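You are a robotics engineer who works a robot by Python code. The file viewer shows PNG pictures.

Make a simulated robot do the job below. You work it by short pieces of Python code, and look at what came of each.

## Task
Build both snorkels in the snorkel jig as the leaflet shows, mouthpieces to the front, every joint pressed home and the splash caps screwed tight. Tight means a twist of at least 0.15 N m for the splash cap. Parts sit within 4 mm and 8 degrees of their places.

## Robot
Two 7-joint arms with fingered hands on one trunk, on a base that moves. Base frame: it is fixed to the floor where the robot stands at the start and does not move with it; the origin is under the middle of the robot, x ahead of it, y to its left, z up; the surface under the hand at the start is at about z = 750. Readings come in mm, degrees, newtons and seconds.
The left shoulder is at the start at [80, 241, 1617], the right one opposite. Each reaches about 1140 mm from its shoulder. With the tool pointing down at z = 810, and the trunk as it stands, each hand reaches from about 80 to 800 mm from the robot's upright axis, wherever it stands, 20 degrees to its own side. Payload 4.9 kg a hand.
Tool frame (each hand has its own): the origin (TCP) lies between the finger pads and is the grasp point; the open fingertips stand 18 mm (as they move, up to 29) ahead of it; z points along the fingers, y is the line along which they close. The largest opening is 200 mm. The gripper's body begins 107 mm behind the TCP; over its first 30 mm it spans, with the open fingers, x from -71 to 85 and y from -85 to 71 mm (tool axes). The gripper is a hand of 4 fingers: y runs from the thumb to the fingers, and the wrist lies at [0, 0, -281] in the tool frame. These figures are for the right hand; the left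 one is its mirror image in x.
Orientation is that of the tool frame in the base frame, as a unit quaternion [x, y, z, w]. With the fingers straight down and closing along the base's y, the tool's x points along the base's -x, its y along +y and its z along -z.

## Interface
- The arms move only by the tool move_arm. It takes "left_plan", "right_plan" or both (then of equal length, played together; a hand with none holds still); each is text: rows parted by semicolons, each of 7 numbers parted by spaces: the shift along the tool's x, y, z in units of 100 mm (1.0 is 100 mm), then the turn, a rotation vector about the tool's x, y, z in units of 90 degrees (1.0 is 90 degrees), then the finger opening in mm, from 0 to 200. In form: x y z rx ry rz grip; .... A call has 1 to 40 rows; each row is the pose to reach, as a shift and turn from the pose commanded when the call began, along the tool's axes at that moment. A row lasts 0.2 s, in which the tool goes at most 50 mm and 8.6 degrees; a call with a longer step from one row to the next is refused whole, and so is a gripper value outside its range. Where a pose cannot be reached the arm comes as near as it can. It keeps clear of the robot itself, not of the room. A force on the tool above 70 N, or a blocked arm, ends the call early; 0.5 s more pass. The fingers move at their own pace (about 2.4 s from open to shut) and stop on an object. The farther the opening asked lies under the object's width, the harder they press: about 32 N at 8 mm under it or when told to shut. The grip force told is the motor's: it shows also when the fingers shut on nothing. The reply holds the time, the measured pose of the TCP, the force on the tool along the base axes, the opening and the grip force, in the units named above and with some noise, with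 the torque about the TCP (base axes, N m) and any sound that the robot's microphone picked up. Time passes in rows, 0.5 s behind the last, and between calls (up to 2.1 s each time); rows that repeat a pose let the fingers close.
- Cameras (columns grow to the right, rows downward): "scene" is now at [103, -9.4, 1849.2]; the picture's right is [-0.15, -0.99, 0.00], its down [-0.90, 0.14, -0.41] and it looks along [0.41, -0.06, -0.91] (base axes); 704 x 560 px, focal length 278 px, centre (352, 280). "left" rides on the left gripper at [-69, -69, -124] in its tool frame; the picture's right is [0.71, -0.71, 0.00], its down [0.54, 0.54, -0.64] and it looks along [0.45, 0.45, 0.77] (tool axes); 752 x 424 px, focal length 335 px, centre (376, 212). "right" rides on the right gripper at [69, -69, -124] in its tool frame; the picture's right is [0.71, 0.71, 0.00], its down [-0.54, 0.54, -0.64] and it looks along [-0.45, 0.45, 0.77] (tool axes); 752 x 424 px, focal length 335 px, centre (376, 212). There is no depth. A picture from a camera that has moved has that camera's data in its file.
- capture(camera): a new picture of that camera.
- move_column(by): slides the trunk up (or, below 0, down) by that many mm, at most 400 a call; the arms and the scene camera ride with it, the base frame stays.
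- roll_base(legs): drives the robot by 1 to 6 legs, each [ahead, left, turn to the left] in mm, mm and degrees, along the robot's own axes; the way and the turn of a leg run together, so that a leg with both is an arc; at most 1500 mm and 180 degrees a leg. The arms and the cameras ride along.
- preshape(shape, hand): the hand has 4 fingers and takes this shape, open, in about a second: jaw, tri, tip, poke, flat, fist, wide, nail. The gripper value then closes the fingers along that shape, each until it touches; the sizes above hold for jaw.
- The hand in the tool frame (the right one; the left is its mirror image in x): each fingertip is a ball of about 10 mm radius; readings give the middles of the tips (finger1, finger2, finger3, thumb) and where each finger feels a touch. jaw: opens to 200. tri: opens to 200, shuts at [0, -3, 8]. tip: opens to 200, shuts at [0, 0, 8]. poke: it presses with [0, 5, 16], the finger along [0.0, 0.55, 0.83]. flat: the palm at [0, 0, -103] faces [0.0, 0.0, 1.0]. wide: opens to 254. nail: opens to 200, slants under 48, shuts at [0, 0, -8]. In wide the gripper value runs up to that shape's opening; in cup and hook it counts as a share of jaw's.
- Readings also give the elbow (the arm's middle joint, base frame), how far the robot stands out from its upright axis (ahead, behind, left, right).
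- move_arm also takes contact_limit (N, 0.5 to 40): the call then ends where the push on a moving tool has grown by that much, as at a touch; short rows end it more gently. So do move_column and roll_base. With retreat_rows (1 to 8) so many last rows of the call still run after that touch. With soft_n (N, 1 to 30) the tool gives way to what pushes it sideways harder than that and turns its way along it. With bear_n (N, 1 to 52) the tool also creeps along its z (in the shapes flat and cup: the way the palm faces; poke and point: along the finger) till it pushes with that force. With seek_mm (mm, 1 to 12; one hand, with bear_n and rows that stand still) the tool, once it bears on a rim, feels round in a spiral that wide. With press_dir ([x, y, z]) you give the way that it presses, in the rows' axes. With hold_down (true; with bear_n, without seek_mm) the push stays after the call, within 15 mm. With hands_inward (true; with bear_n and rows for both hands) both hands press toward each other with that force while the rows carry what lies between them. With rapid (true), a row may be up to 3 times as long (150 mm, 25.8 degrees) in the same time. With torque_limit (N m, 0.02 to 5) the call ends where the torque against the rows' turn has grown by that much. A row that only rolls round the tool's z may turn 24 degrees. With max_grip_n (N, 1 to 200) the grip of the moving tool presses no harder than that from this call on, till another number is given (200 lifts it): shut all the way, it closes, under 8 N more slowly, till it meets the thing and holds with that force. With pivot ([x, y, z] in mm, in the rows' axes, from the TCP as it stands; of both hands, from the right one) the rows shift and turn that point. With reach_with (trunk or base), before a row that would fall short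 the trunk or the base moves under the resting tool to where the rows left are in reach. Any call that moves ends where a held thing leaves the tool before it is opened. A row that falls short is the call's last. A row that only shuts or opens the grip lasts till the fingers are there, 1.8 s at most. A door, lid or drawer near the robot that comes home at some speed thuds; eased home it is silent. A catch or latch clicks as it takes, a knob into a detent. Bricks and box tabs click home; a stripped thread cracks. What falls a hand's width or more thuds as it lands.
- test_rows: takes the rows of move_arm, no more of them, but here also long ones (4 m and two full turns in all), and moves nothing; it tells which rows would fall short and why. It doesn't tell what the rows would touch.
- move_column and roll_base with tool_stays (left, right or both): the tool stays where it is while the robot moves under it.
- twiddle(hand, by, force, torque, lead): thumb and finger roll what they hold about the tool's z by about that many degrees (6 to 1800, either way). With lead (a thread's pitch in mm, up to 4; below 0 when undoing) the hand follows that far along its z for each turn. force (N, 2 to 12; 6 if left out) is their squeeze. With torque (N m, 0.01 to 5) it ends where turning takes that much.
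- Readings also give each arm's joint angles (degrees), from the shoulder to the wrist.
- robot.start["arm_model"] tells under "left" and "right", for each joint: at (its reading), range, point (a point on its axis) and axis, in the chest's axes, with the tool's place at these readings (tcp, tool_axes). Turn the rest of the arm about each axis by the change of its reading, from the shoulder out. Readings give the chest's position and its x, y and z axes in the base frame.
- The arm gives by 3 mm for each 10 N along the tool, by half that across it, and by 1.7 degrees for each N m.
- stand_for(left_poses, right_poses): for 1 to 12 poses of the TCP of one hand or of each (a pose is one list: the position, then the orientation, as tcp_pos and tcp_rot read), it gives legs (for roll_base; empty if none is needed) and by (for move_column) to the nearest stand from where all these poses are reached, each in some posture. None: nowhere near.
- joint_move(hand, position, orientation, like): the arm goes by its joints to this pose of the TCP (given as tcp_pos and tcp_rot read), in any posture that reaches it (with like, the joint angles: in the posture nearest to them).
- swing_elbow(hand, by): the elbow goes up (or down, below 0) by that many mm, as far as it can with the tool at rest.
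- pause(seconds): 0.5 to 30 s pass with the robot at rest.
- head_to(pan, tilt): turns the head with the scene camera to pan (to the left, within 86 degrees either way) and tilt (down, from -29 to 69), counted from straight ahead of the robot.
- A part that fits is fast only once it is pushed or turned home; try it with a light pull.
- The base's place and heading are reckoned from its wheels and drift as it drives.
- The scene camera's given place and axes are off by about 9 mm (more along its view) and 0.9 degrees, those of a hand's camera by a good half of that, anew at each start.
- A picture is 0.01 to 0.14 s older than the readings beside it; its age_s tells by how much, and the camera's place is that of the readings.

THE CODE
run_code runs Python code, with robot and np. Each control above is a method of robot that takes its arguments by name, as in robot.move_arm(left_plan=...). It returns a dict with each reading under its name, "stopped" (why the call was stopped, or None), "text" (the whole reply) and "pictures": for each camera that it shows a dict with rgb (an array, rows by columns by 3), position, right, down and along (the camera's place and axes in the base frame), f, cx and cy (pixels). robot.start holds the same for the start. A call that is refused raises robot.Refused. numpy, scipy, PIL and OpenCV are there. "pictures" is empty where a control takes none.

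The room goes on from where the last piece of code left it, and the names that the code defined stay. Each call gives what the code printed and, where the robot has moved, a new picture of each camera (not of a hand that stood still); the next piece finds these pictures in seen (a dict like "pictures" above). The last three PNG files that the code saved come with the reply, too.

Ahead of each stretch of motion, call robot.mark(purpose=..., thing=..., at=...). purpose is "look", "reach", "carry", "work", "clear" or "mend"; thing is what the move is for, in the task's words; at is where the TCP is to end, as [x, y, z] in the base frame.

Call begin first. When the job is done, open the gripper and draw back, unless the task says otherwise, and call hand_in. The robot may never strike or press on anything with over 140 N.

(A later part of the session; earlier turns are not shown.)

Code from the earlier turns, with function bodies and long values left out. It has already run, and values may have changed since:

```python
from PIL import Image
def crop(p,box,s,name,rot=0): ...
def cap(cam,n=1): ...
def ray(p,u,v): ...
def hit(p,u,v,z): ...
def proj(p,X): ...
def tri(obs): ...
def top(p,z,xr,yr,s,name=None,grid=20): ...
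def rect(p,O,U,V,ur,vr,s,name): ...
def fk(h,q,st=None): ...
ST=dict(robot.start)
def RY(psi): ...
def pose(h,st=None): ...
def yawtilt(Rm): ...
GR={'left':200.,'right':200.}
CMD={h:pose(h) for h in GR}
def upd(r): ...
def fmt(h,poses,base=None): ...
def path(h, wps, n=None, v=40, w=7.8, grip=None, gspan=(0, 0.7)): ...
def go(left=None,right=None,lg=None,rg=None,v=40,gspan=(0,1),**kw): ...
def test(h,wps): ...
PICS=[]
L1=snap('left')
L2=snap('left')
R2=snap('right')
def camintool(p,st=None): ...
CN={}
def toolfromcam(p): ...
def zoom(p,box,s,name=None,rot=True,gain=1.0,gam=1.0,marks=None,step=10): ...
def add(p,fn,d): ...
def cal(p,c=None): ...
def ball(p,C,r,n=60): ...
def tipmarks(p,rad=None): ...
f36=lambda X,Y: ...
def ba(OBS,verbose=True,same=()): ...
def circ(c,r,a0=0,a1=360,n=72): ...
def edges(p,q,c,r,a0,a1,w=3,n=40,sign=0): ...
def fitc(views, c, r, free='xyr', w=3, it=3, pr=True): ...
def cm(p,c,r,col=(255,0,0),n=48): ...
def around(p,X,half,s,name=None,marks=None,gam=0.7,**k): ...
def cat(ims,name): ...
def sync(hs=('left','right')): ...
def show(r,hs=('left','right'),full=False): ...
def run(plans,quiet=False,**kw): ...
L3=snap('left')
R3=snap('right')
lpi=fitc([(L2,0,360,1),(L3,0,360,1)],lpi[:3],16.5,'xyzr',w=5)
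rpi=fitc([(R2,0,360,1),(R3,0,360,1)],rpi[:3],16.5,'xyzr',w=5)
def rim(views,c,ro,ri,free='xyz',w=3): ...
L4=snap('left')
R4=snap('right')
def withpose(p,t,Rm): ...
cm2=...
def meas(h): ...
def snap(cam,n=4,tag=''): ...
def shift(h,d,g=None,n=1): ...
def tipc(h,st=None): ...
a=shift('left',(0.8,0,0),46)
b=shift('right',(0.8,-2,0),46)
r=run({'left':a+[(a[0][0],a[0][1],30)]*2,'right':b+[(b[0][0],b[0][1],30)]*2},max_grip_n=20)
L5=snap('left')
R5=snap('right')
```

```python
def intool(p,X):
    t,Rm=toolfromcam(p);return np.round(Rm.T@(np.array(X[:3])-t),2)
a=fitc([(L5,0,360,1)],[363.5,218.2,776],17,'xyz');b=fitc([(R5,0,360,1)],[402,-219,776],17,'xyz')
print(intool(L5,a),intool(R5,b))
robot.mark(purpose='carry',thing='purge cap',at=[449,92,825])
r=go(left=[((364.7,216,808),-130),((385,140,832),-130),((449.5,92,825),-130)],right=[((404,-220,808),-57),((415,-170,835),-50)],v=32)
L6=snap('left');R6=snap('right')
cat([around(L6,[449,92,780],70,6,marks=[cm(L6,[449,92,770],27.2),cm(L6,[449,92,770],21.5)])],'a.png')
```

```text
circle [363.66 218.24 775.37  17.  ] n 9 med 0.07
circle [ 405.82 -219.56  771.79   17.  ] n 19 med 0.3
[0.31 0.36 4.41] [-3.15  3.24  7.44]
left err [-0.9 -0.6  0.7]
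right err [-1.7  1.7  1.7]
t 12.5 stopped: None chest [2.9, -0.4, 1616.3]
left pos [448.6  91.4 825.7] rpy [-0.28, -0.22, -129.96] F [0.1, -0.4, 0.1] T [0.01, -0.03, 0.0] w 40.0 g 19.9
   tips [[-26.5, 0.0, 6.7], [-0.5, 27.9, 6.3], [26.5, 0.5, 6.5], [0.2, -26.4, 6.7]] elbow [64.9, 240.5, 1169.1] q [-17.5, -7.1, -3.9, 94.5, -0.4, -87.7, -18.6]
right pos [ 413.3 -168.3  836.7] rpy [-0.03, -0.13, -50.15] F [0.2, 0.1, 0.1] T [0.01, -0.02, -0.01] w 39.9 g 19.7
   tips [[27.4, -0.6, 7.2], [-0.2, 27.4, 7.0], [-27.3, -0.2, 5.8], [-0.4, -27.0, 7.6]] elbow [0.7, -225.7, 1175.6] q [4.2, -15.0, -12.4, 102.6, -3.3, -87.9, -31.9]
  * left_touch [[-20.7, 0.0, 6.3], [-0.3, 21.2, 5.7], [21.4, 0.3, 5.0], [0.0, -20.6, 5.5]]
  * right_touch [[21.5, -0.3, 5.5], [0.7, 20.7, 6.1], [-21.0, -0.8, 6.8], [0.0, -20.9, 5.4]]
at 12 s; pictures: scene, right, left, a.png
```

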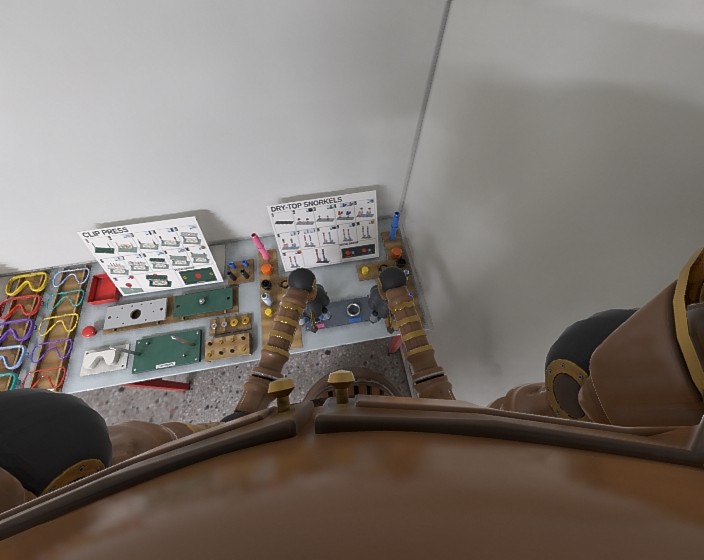

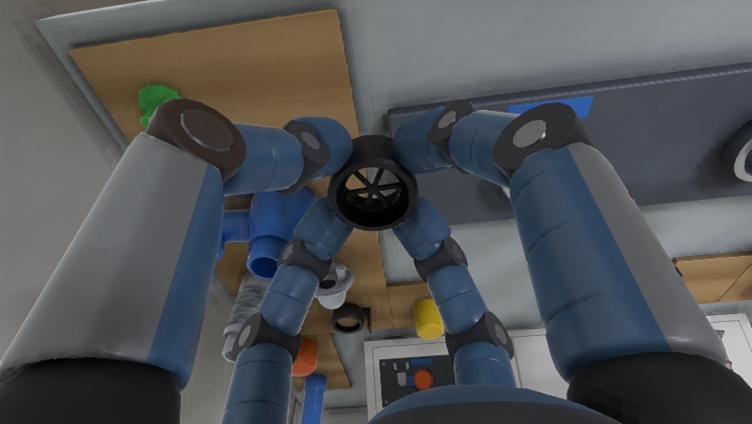

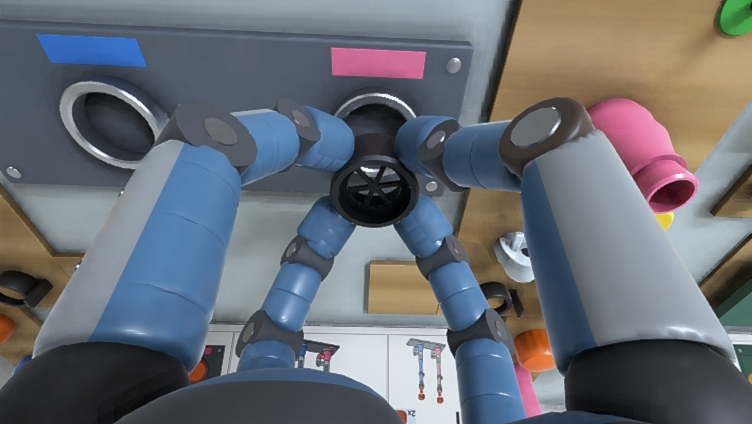

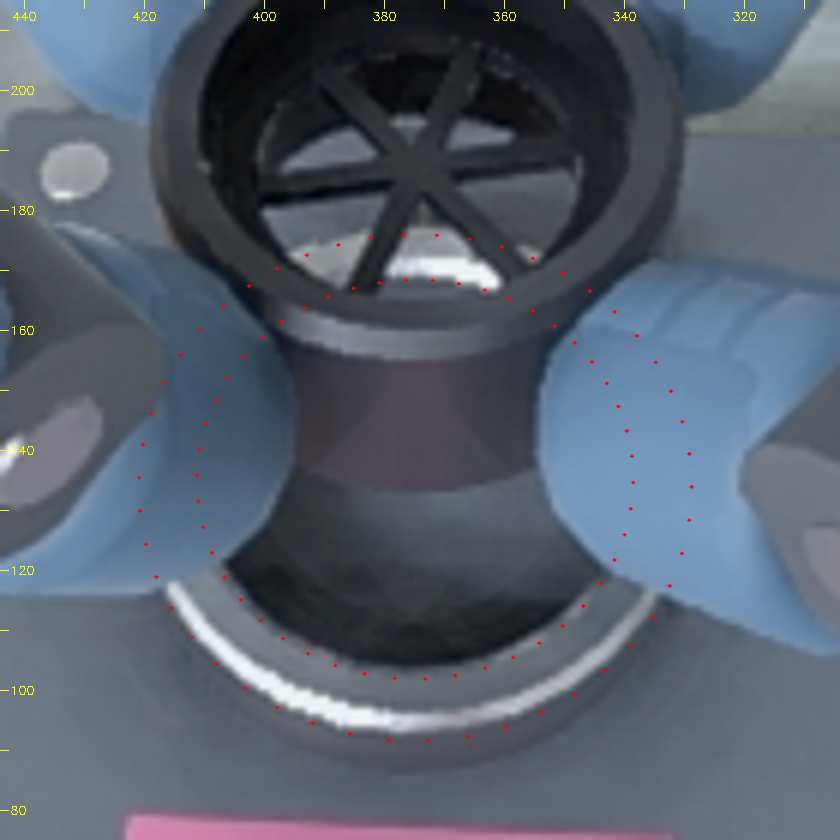

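```python
def tool2base(p,x):
    t,Rm=toolfromcam(p);return t+Rm@np.array(x,float)
a=fitc([(L6,0,360,1)],tool2base(L6,[0,0,2]),17,'xyz',w=4);b=fitc([(R6,0,360,1)],tool2base(R6,[0,0,2]),17,'xyz',w=4)
print(intool(L6,a),intool(R6,b))
for P_,c in((L6,a),(R6,b)):
    t=tool2base(P_,[0,0,0])
    bb=fitc([(P_,160,205)],c[:3]-[0,0,22],21,'z',w=4);print(intool(P_,bb))
n6=fitc([(L6,125,245,1),(L6,-20,20,1)],[450,92,770],21.5,'xy')
n6b=fitc([(L6,125,245,1),(L6,-20,20,1),(L2,0,360,1),(L1,-50,50,1)],[450,92,770],21.5,'xyzr')
nr6=fitc([(L6,-190,-10,1)],[456,-58,770],21.5,'xy',w=4)
nr6b=fitc([(L6,-190,-10,1),(R5,0,360,1),(R4,0,360,1),(R3,30,190,1),(L1,-50,40,1)],[456,-58,770],21.5,'xyzr',w=3)
cat([around(L6,a[:3]-[0,0,20],70,4,marks=[cm(L6,a[:3],17),cm(L6,n6[:3],21.5)]),around(R6,b[:3]-[0,0,20],70,4,marks=[cm(R6,b[:3],17)])],'a.png')
cat([around(p,nr6b[:3],60,4,marks=[cm(p,nr6b[:3],nr6b[3]),cm(p,[*nr6b[:2],760],21.5,(0,255,0))]) for p in(L6,R5)],'b.png')
```

```text
circle [449.16  92.07 824.25  17.  ] n 17 med 0.35
circle [ 411.58 -169.13  838.84   17.  ] n 22 med 0.5
[0.84 0.02 1.45] [ 0.47 -1.85 -2.18]
circle [449.16  92.07 806.35  21.  ] n 39 med 0.11
[ 0.91  0.11 19.34]
circle [ 411.58 -169.13  818.77   21.  ] n 13 med 0.48
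[ 0.52 -1.84 17.89]
circle [449.82  92.35 770.    21.5 ] n 75 med 0.39
circle [448.7   92.23 772.01  21.  ] n 145 med 0.18
circle [456.28 -57.84 770.    21.5 ] n 40 med 0.19
circle [455.62 -57.6  770.95  20.95] n 162 med 0.21
at 12 s; pictures: a.png, b.png
```

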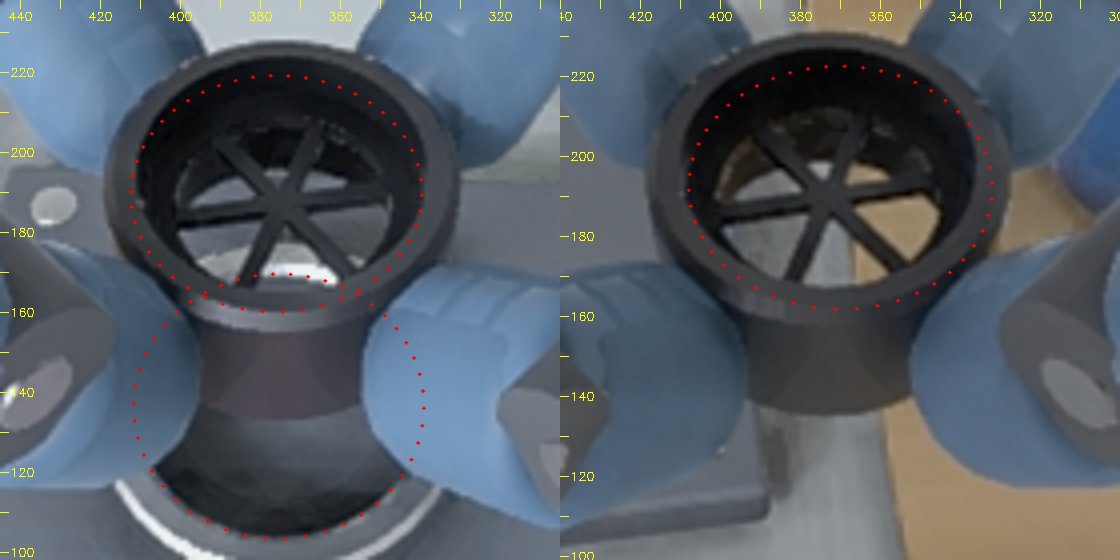

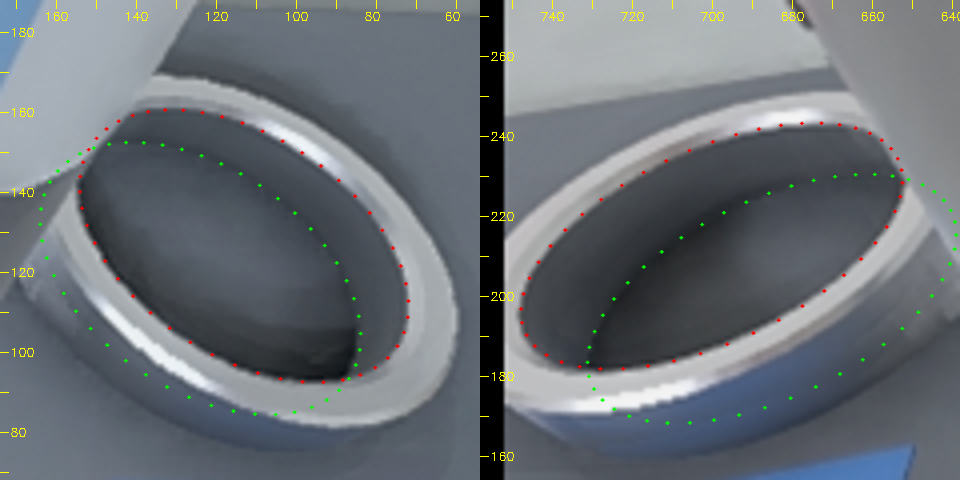

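```python
def down(h,d,lim,step=5,first=None,**kw):
    p,Rm=CMD[h];d=np.array(d,float);n=max(1,int(np.ceil(abs(d[2])/step)))
    ps=[(p+np.r_[d[:2]*min(1,(i+1)/min(n,2)),d[2]*(i+1)/n],Rm,GR[h]) for i in range(n)]
    return run({h:ps},contact_limit=lim,**kw)
robot.mark(purpose='carry',thing='purge cap',at=[449.2,92,784])
r=down('left',(0.4,0.4,-41),6)
print(r['text'])
L7=snap('left')
cat([around(L7,[449,92,780],70,6,marks=[cm(L7,[449,92.3,772],27.2)])],'a.png')
```

```text
t 14.9 stopped: stopped in row 9 (left hand): the force on the tool changed by as much as was asked; the commanded pose now lies on the row's line, as far along as the tool got chest [3.1, -0.4, 1616.2]
left pos [447.8  92.1 793.1] rpy [-0.19, -0.22, -130.04] F [-1.2, 0.0, 0.4] T [0.01, 0.03, -0.01] w 41.7 g 20.1
   tips [[-26.5, 0.0, 6.7], [-0.6, 27.2, 7.7], [26.5, 0.5, 6.5], [-1.1, -27.1, 5.7]] elbow [70.0, 240.4, 1170.0] q [-17.3, -6.3, -4.0, 89.0, -0.3, -82.9, -18.7]
  * left_touch [[-21.1, -0.2, 6.0], [-0.3, 21.3, 5.4], [20.4, 0.1, 5.9], [-0.8, -19.7, 6.4]]
  * right_touch [[20.0, -0.4, 5.5], [0.1, 21.3, 6.7], [-19.8, 0.0, 6.0], [0.2, -20.8, 5.8]]
  * stopped in row 9 (left hand) the force on the tool changed by as much as was asked; the commanded pose now lies on the row's line, as far along as the tool got
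t: 14.9
left_tcp_pos: [447.7, 92.1, 793.4]
left_tcp_rot: [0.906, 0.423, -0.003, -0.001]
left_force: [-1.2, 0.0, 0.4]
left_ft_torque: [0.01, 0.03, -0.01]
left_gripper_width: 41.7
left_grasp_force: 20.1
left_shape: jaw
left_fingertips: [[-26.5, 0.0, 6.7], [-0.6, 27.2, 7.7], [26.5, 0.5, 6.5], [-1.1, -27.1, 5.7]]
left_touch: [[-21.1, -0.2, 6.0], [-0.3, 21.3, 5.4], [20.4, 0.1, 5.9], [-0.8, -19.7, 6.4]]
left_joint angles: [-17.3, -6.3, -4.0, 89.0, -0.3, -82.9, -18.7]
left_elbow: [70.0, 240.4, 1170.0]
right_tcp_pos: [413.9, -168.1, 836.7]
right_tcp_rot: [0.424, 0.905, -0.001, 0.0]
right_force: [0.7, -0.2, 0.1]
right_ft_torque: [0.0, -0.01, 0.0]
right_gripper_width: 40.1
right_grasp_force: 19.3
right_shape: jaw
right_fingertips: [[26.5, -1.3, 6.6], [-0.2, 27.4, 7.0], [-27.2, 0.1, 7.1], [-0.4, -27.0, 7.6]]
right_touch: [[20.0, -0.4, 5.5], [0.1, 21.3, 6.7], [-19.8, 0.0, 6.0], [0.2, -20.8, 5.8]]
right_joint angles: [4.2, -14.9, -12.3, 102.6, -3.3, -87.9, -32.0]
right_elbow: [5.1, -225.9, 1175.5]
left joints allow a turn about the tool's z of: [150.0, -190.0]
trunk travel left (down, up): [-635.0, 205.0]
robot x, y, heading: [-6.0, 2.3, 0.2]
stands out: [522.0, 300.0, 339.0, 325.0]
chest position: [3.1, -0.4, 1616.2]
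chest axes: [[1.0, 0.0, -0.002], [0.0, 1.0, 0.0001], [0.002, -0.0001, 1.0]]
head pan, tilt: [-8.7, 65.4]
stopped in row 9 (left hand): the force on the tool changed by as much as was asked; the commanded pose now lies on the row's line, as far along as the tool got
at 15 s; pictures: scene, left, a.png
```

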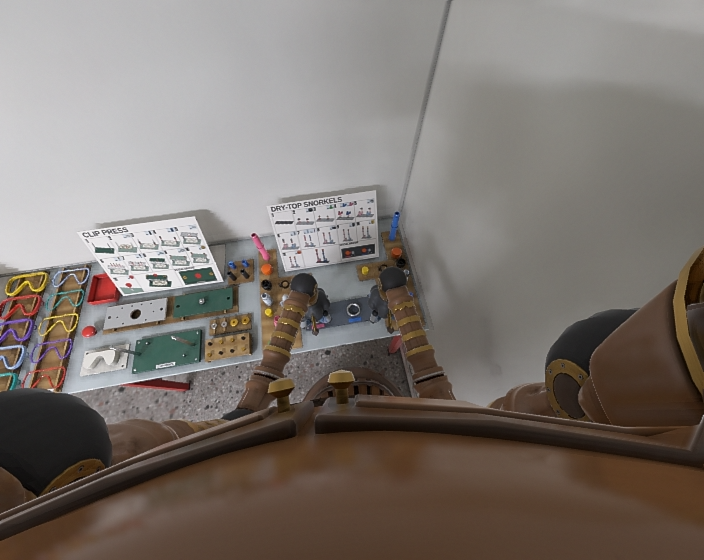

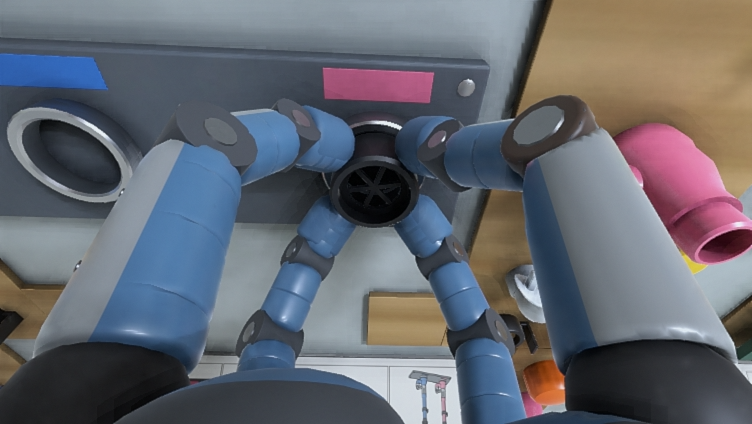

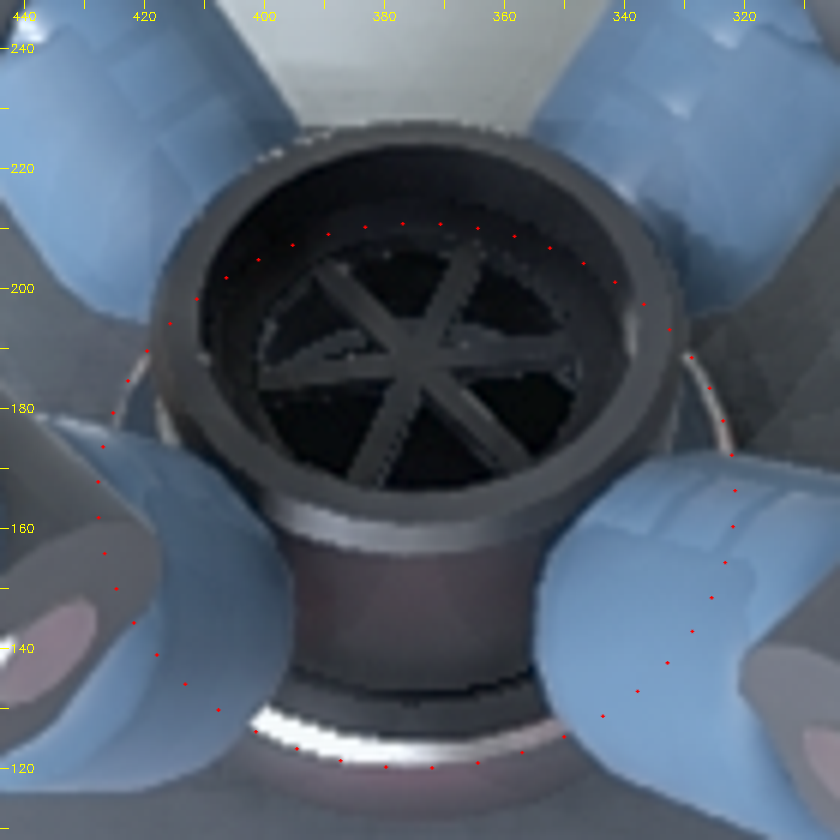

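```python
def press(h,n,seek=None,rows=3,d=(0,0,0),**kw):
    p,Rm=CMD[h];ps=[(p+np.array(d,float),Rm,GR[h])]*rows
    if seek: kw['seek_mm']=seek
    r=run({h:ps},bear_n=n,**kw)
    return r
robot.mark(purpose='work',thing='purge cap',at=[449.2,92,784])
r=press('left',18,seek=3)
print([l for l in r['text'].split('\n') if not l.startswith(('right','left_j','left_e'))])
L8=snap('left')
cat([around(L8,[449,92,780],70,6,marks=[cm(L8,[449,92.3,772],27.2)])],'a.png')
```

```text
t 31.7 stopped: None chest [0.9, -0.5, 1617.1]
left pos [448.4  91.7 791.9] rpy [-0.24, 0.1, -130.1] F [-5.2, 4.9, 11.4] T [0.06, 0.11, -0.01] w 40.3 g 20.3
   tips [[-26.6, -1.3, 6.9], [-0.6, 27.2, 7.7], [27.1, -1.4, 6.4], [-0.2, -27.0, 7.1]] elbow [73.4, 241.4, 1168.6] q [-17.2, -6.1, -4.4, 88.6, -0.7, -82.7, -18.4]
  * left_mean force [-1.09, 0.11, 5.47]
  * left_touch [[-21.6, 0.2, 8.7], [-0.5, 20.3, 5.9], [21.0, 0.2, 8.8], [0.0, -20.4, 5.9]]
  * right_mean force [0.07, -0.02, -0.19]
  * right_touch [[20.9, 0.0, 6.3], [0.8, 20.9, 6.5], [-19.4, -0.2, 6.6], [0.5, -19.5, 6.0]]
  * the left tool went since the first touch [0.3, -1.0, 0.2]
['t: 31.7', 'left_tcp_pos: [448.9, 92.6, 792.4]', 'left_tcp_rot: [0.907, 0.422, 0.0, -0.002]', 'left_force: [-5.2, 4.9, 11.4]', 'left_mean force: [-1.09, 0.11, 5.47]', 'left_ft_torque: [0.06, 0.11, -0.01]', 'left_gripper_width: 40.3', 'left_grasp_force: 20.3', 'left_shape: jaw', 'left_fingertips: [[-26.6, -1.3, 6.9], [-0.6, 27.2, 7.7], [27.1, -1.4, 6.4], [-0.2, -27.0, 7.1]]', 'left_touch: [[-21.6, 0.2, 8.7], [-0.5, 20.3, 5.9], [21.0, 0.2, 8.8], [0.0, -20.4, 5.9]]', "left joints allow a turn about the tool's z of: [150.0, -190.0]", 'the left tool went since the first touch: [0.3, -1.0, 0.2]', 'trunk travel left (down, up): [-635.0, 205.0]', 'robot x, y, heading: [-6.0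, 2.3, 0.2]', 'stands out: [522.0, 300.0, 339.0, 325.0]', 'chest position: [0.9, -0.5, 1617.1]', 'chest axes: [[1.0, -0.0001, -0.0011], [0.0001, 1.0, -0.0001], [0.0011, 0.0001, 1.0]]', 'head pan, tilt: [-8.7, 65.4]']
at 32 s; pictures: scene, a.png
```

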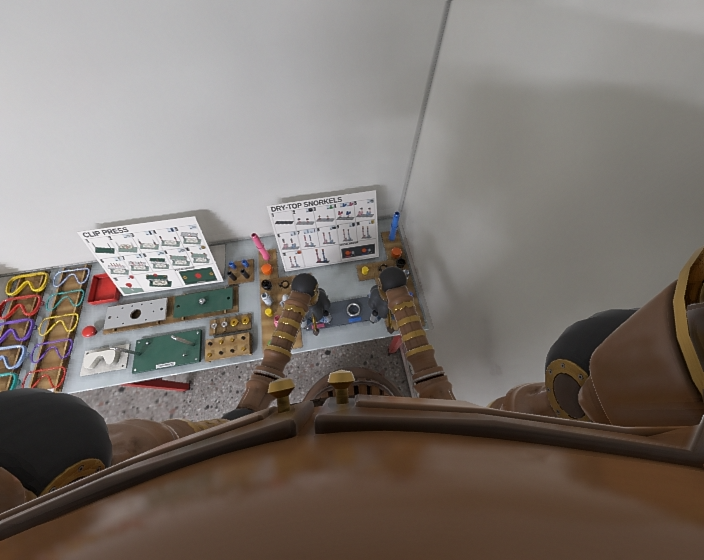

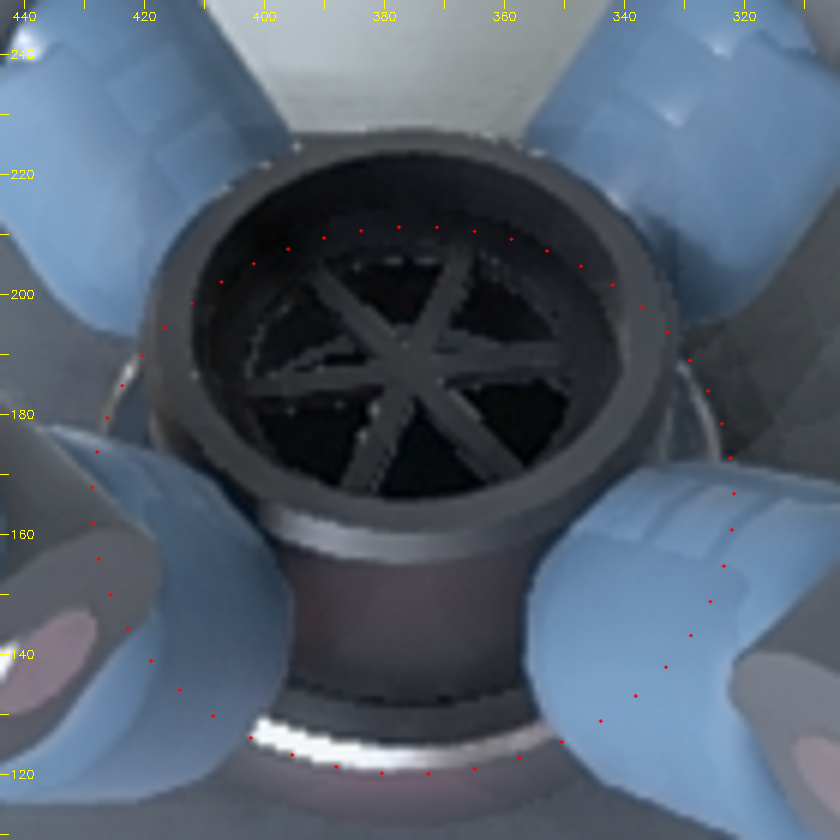

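```python
R8=snap('right');S8=snap('scene')
Image.fromarray(R8['rgb']).save('a.png')
cat([zoom(R8,(660,100,752,220),7,gam=0.7)],'b.png')
zoom(L8,(310,100,440,240),8,'c.png',gam=0.45)
o=fitc([(L8,-60,60)],tool2base(L8,[0,0,2]),21,'xyz',w=4);print(intool(L8,o))
n8=fitc([(L8,150,215),(L8,60,80),(L8,-70,-50)],[449,92,771.5],27.2,'xyz');print(intool(L8,n8))
```

```text
circle [450.02  90.44 788.87  21.  ] n 35 med 0.27
[0.08 2.09 3.04]
circle [450.4   92.53 769.73  27.2 ] n 98 med 0.11
[ 1.89  1.12 22.18]
at 32 s; pictures: a.png, b.png, c.png
```

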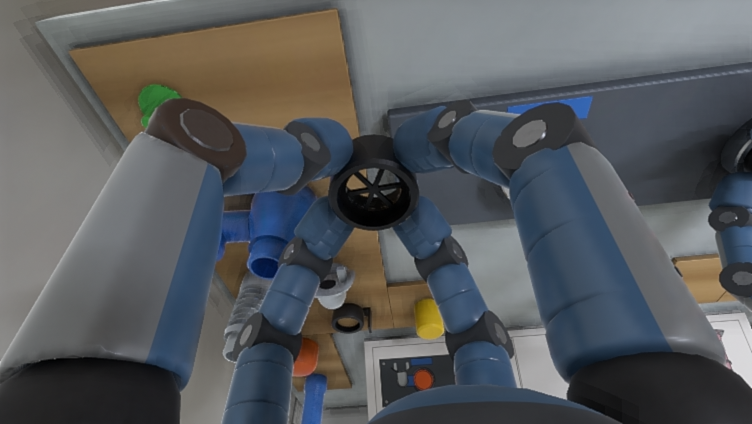

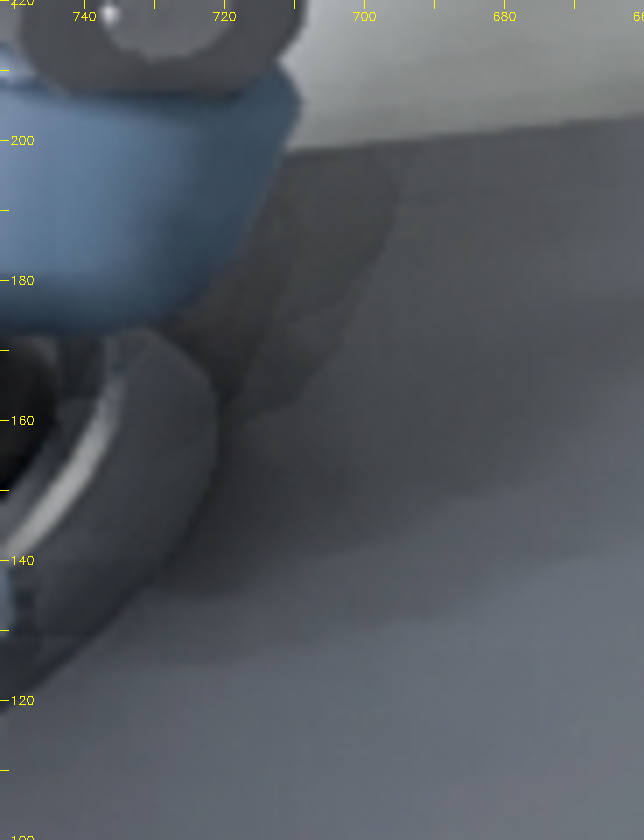

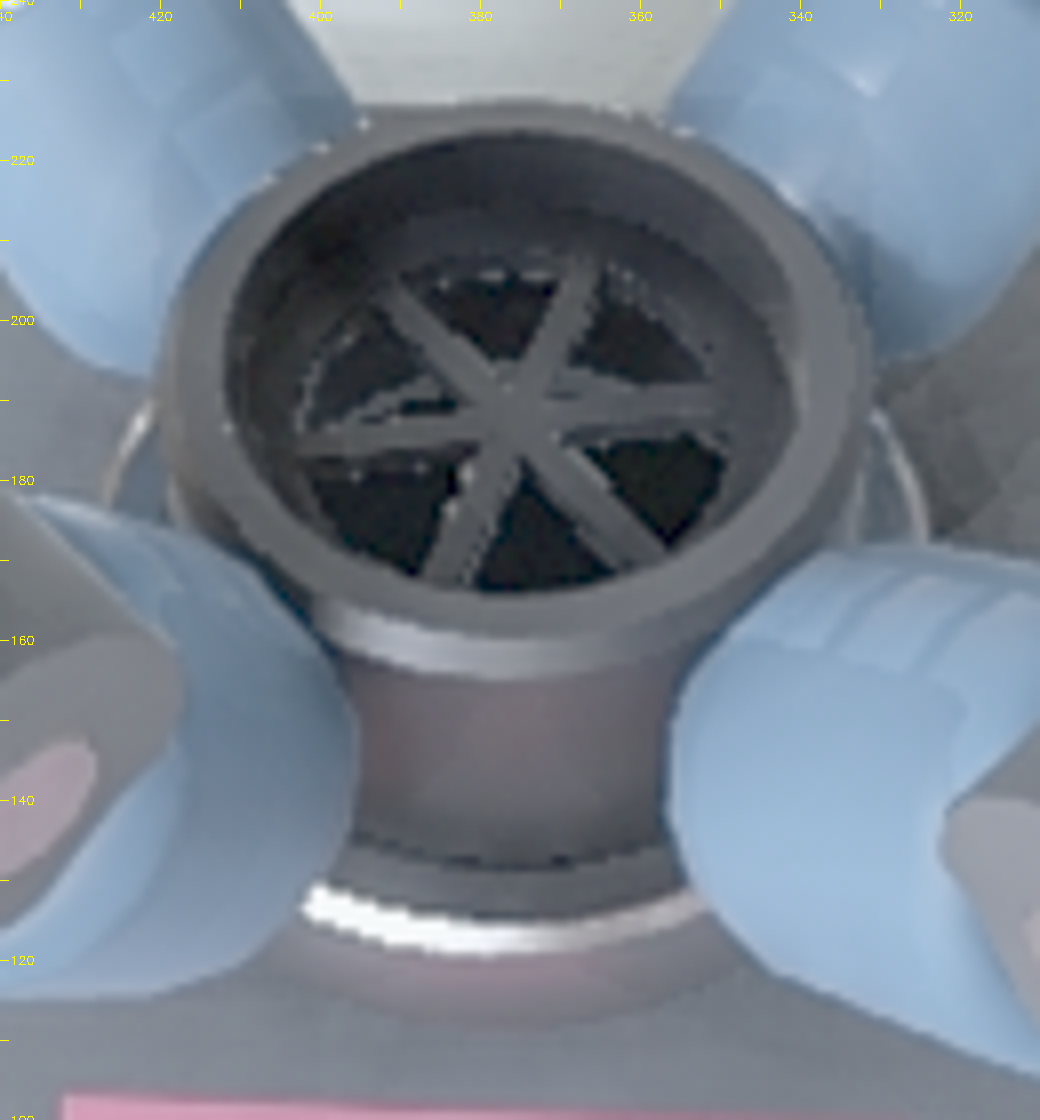

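```python
def brief(r,h):
    print([l for l in r['text'].split('\n') if not l.startswith(('right_','left_','robot x','stands','chest','head','trunk','t:')) and 'joints allow' not in l])
r=press('left',30,rows=8,d=(-0.6,0.9,0))
brief(r,'left')
L8=snap('left')
cat([around(L8,[449,92,780],70,6,marks=[cm(L8,[449,92.3,772],27.2)])],'a.png')
```

```text
t 33.6 stopped: None chest [0.5, -0.0, 1616.7]
left pos [449.5  91.7 791.3] rpy [0.13, 0.26, -130.13] F [-5.6, 3.8, 28.6] T [-0.01, 0.05, -0.01] w 39.8 g 20.2
   tips [[-27.5, -1.8, 6.3], [0.4, 25.5, 5.8], [26.2, -0.9, 7.0], [0.0, -27.9, 7.5]] elbow [73.4, 241.4, 1168.6] q [-17.2, -6.1, -4.4, 88.5, -0.6, -82.3, -18.4]
  * left_mean force [-5.79, 4.37, 28.78]
  * left_touch [[-22.1, 0.0, 11.5], [0.1, 19.6, 6.8], [22.0, 0.2, 10.3], [0.1, -21.7, 7.4]]
  * right_mean force [0.12, 0.06, 0.21]
  * right_touch [[21.0, -0.1, 7.1], [-0.8, 21.0, 6.0], [-19.4, -0.2, 6.3], [0.3, -20.1, 7.0]]
[]
at 34 s; pictures: scene, a.png
```

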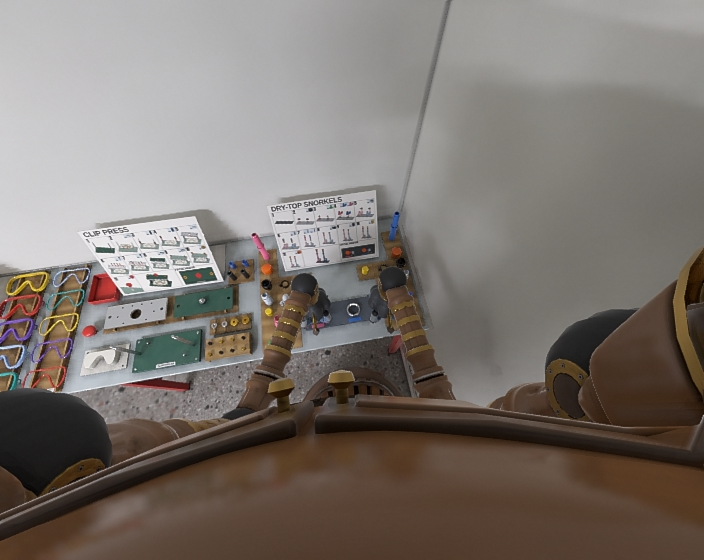

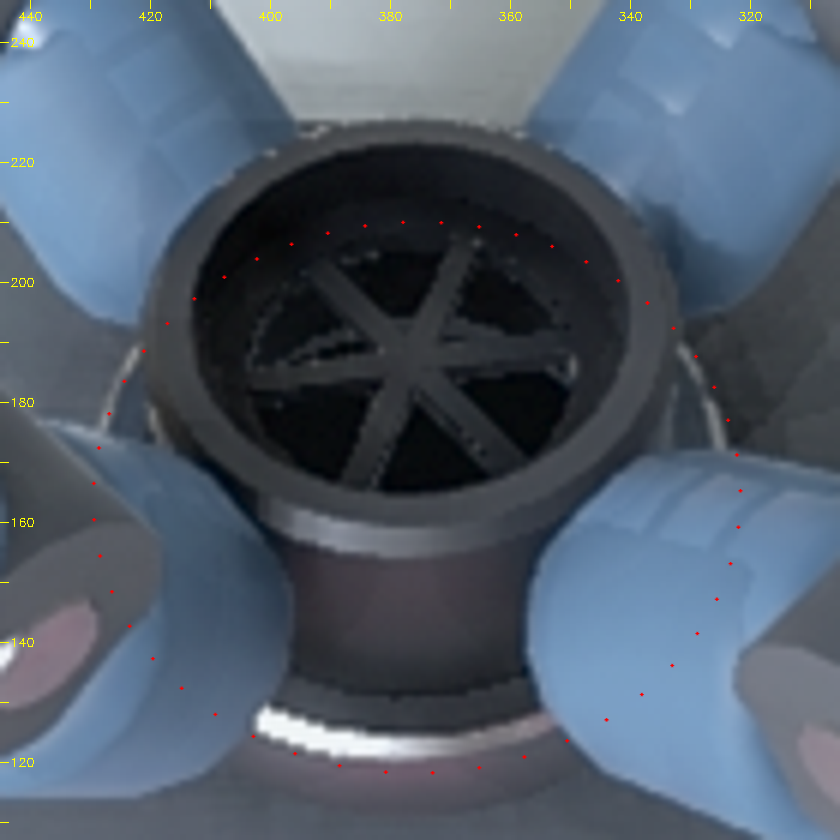

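```python
zoom(L8,(280,90,470,280),6,'a.png',gam=0.55,marks=tipmarks(L8))
n8=fitc([(L8,150,215),(L8,60,80),(L8,-70,-50)],[449,92,771.5],27.2,'xyz');print(intool(L8,n8))
Image.fromarray(L8['rgb']).save('b.png')
R8=snap('right')
cat([zoom(R8,(660,100,752,300),5,gam=0.6),zoom(R6,(660,100,752,300),5,gam=0.6)],'c.png')
```

```text
circle [451.34  92.68 769.62  27.2 ] n 102 med 0.21
[ 1.82  0.73 21.68]
at 34 s; pictures: a.png, b.png, c.png
```

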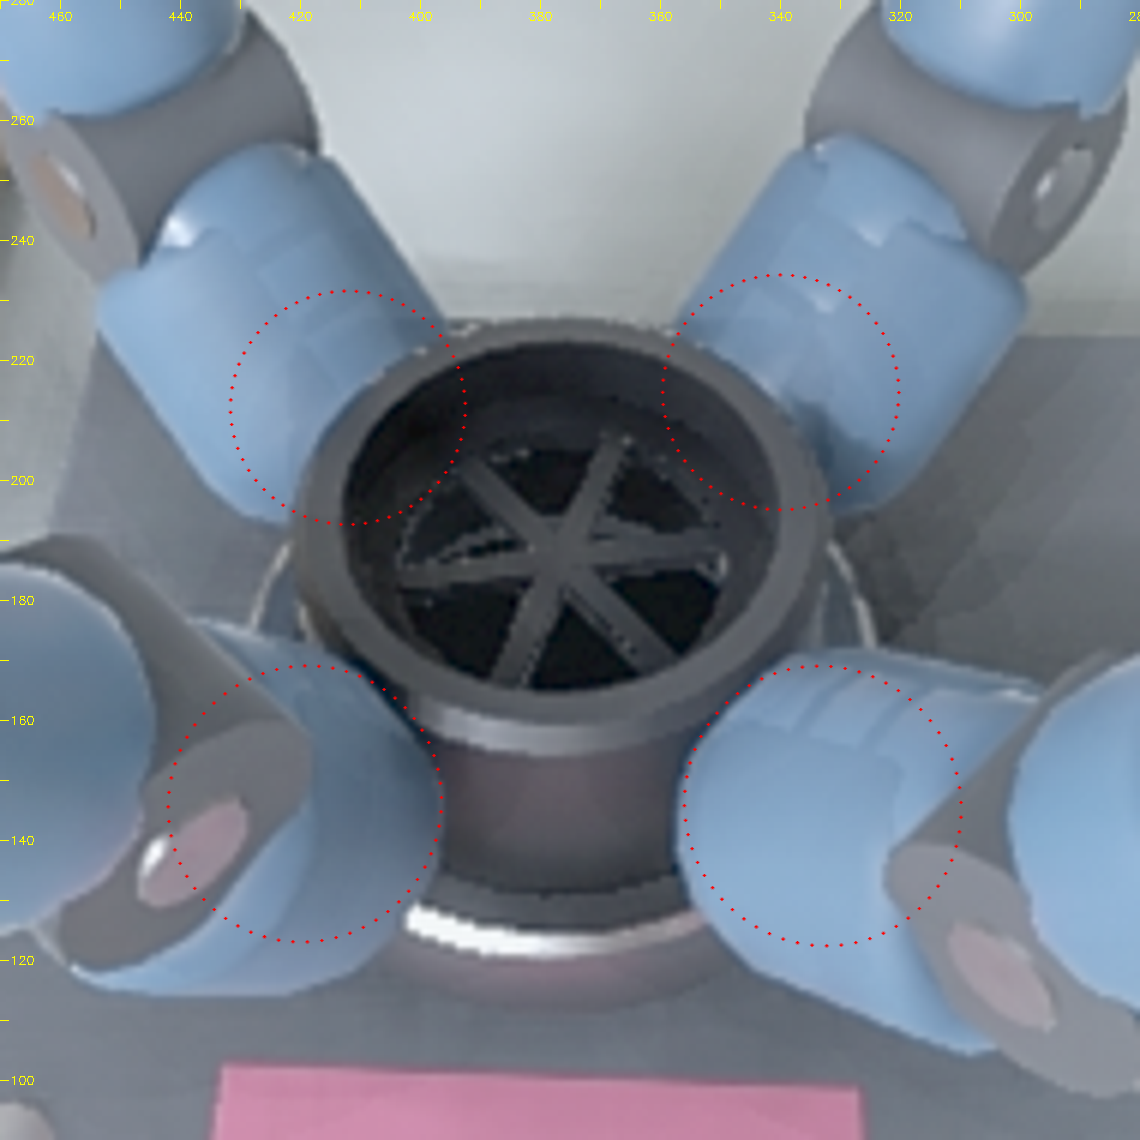

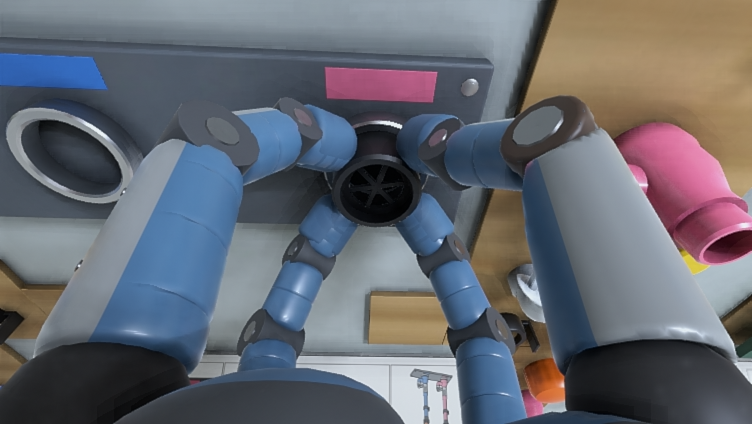

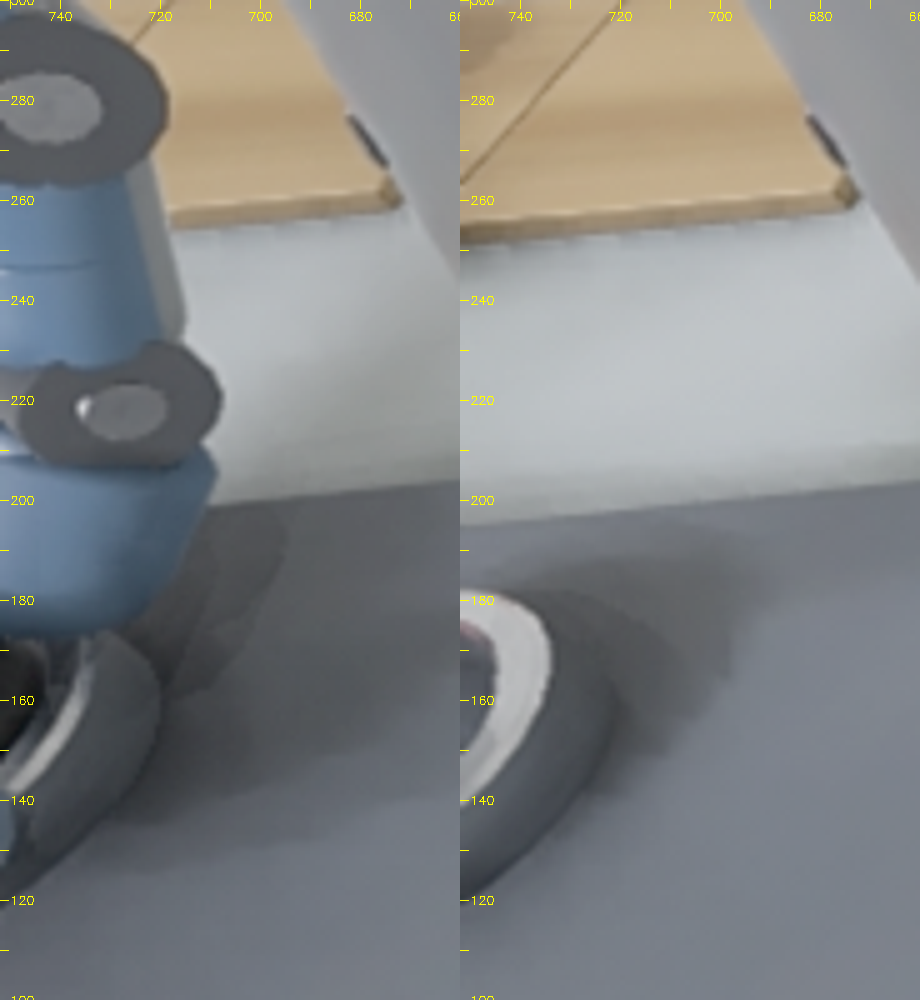

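```python
robot.mark(purpose='work',thing='purge cap',at=[449,92.3,816])
p,Rm=CMD['left'];R_=RY(-130)
c=np.array([448.9,92.3,0])
r=run({'left':[(c+[0,0,792.5],R_,54),(c+[0,0,793],R_,54),(c+[0,0,800],R_,54),(c+[0,0,811],R_,54),(c+[0,0,816],R_,54)]})
brief(r,'left')
L9=snap('left')
a=fitc([(L9,0,360,1)],[449,92.3,790],17,'xyz',w=8)
n9=fitc([(L9,130,230)],[449,92,771.5],27.2,'z')
cat([around(L9,[449,92,780],70,7,marks=[cm(L9,[449,92.3,772],27.2),cm(L9,a[:3],17)],gam=0.55)],'a.png')
```

```text
left err [  0.   -0.9 -11.2]
t 35.1 stopped: None chest [3.8, -0.2, 1618.3]
left pos [448.9  91.4 804.8] rpy [-0.52, -0.09, -130.08] F [0.5, -0.9, 0.7] T [0.01, 0.0, -0.04] w 53.7 g 0.0
   tips [[-37.3, 0.1, 7.7], [0.3, 36.1, 7.9], [37.0, 0.3, 9.1], [-0.8, -36.7, 8.8]] elbow [66.0, 240.3, 1167.0] q [-17.1, -6.3, -4.4, 90.7, -0.5, -84.8, -18.6]
  * right_touch [[20.7, 0.5, 6.4], [-0.2, 20.9, 6.1], [-20.0, -0.9, 5.7], [0.4, -19.5, 6.1]]
[]
circle [449.99  92.35 784.27  17.  ] n 37 med 0.12
circle [449.    92.   771.63  27.2 ] n 36 med 0.41
at 35 s; pictures: scene, left, a.png
```

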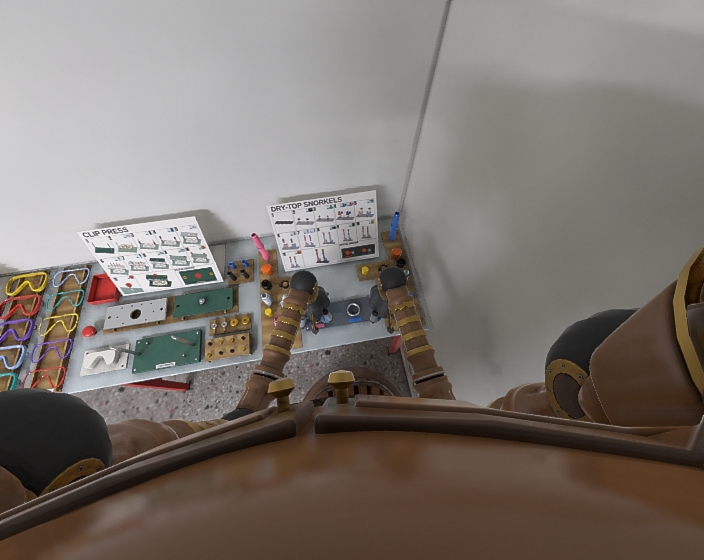

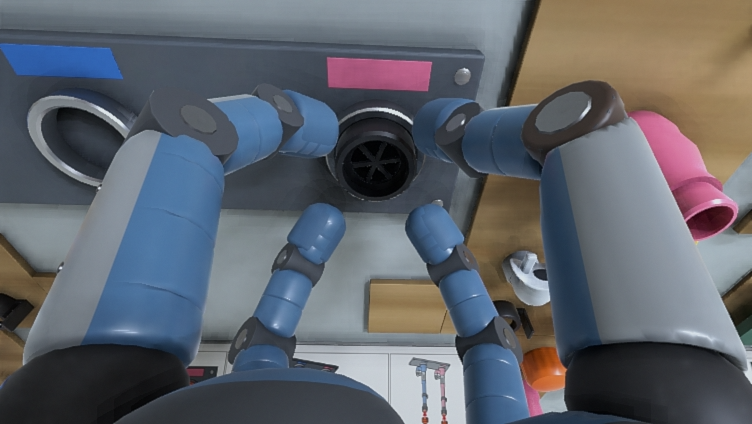

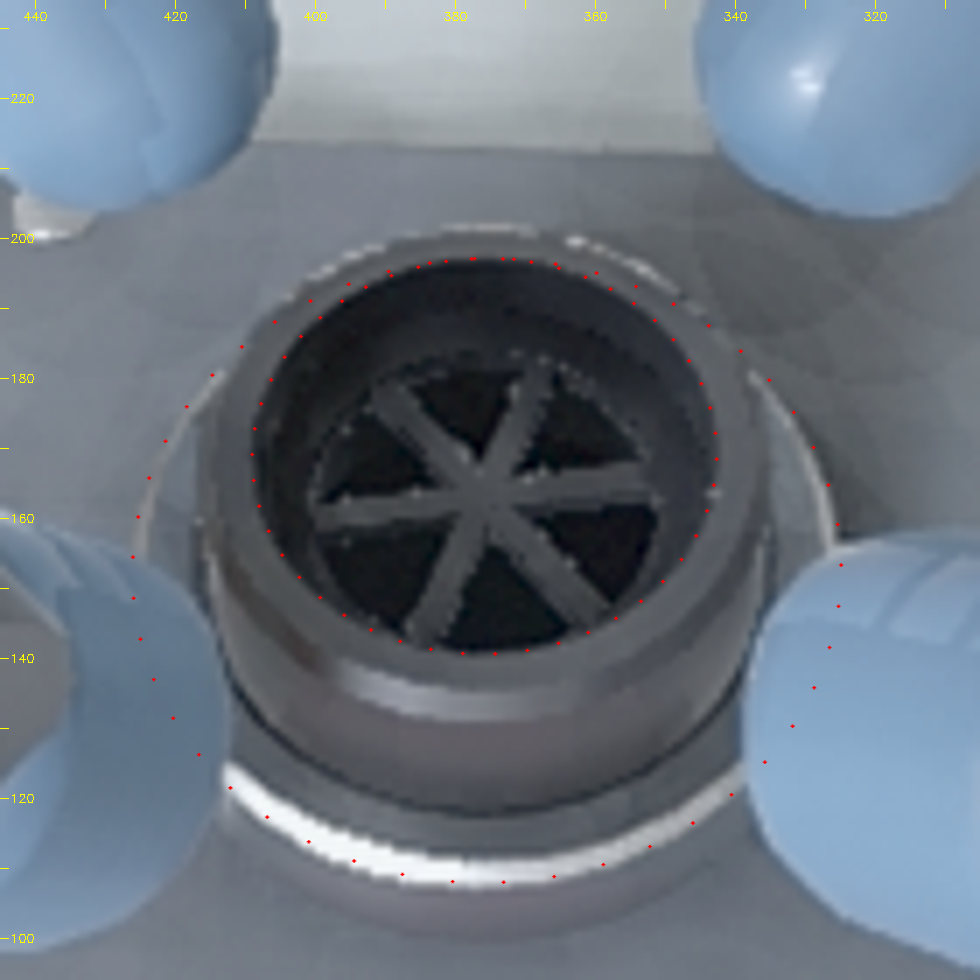

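```python
sync(['left'])
c=np.array([449.4,92.3,0]);R_=RY(-130)
r=run({'left':[(c+[0,0,809],R_,54),(c+[0,0,810],R_,18),(c+[0,0,810],R_,18),(c+[0,0,806],R_,18),(c+[0,0,802],R_,18),(c+[0,0,798],R_,18),(c+[0,0,794],R_,18),(c+[0,0,791],R_,18)]},contact_limit=20)
brief(r,'left')
L10=snap('left')
a=fitc([(L10,150,210,1),(L10,-30,30,1),(L10,70,110,1),(L10,-110,-70,1)],[449.5,92.3,784.5],17,'xyz',w=4)
cat([around(L10,[449,92,780],70,7,marks=[cm(L10,[449,92.3,772],27.2),cm(L10,a[:3],17)]+tipmarks(L10),gam=0.55)],'a.png')
```

```text
t 37.2 stopped: stopped in row 8 (left hand): the force on the tool changed by as much as was asked; the commanded pose now lies on the row's line, as far along as the tool got chest [2.9, -1.3, 1616.7]
left pos [450.   93.6 801.8] rpy [-0.25, -0.19, -129.93] F [0.6, 0.3, -0.2] T [-0.01, 0.02, -0.02] w 20.3 g 7.5
   tips [[-12.5, -0.2, 5.2], [-1.3, 14.5, 5.6], [14.1, -0.6, 5.1], [0.2, -14.9, 5.9]] elbow [70.7, 242.0, 1168.9] q [-16.9, -6.5, -4.3, 90.7, -0.4, -84.3, -18.8]
  * right_touch [[20.6, -0.5, 6.4], [0.2, 21.0, 6.1], [-21.4, -1.2, 6.5], [-0.2, -20.3, 6.8]]
  * heard snap
  * stopped in row 8 (left hand) the force on the tool changed by as much as was asked; the commanded pose now lies on the row's line, as far along as the tool got
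['heard: snap', "stopped in row 8 (left hand): the force on the tool changed by as much as was asked; the commanded pose now lies on the row's line, as far along as the tool got"]
circle [448.73  93.1  784.25  17.  ] n 60 med 0.2
at 37 s; pictures: scene, left, a.png
```

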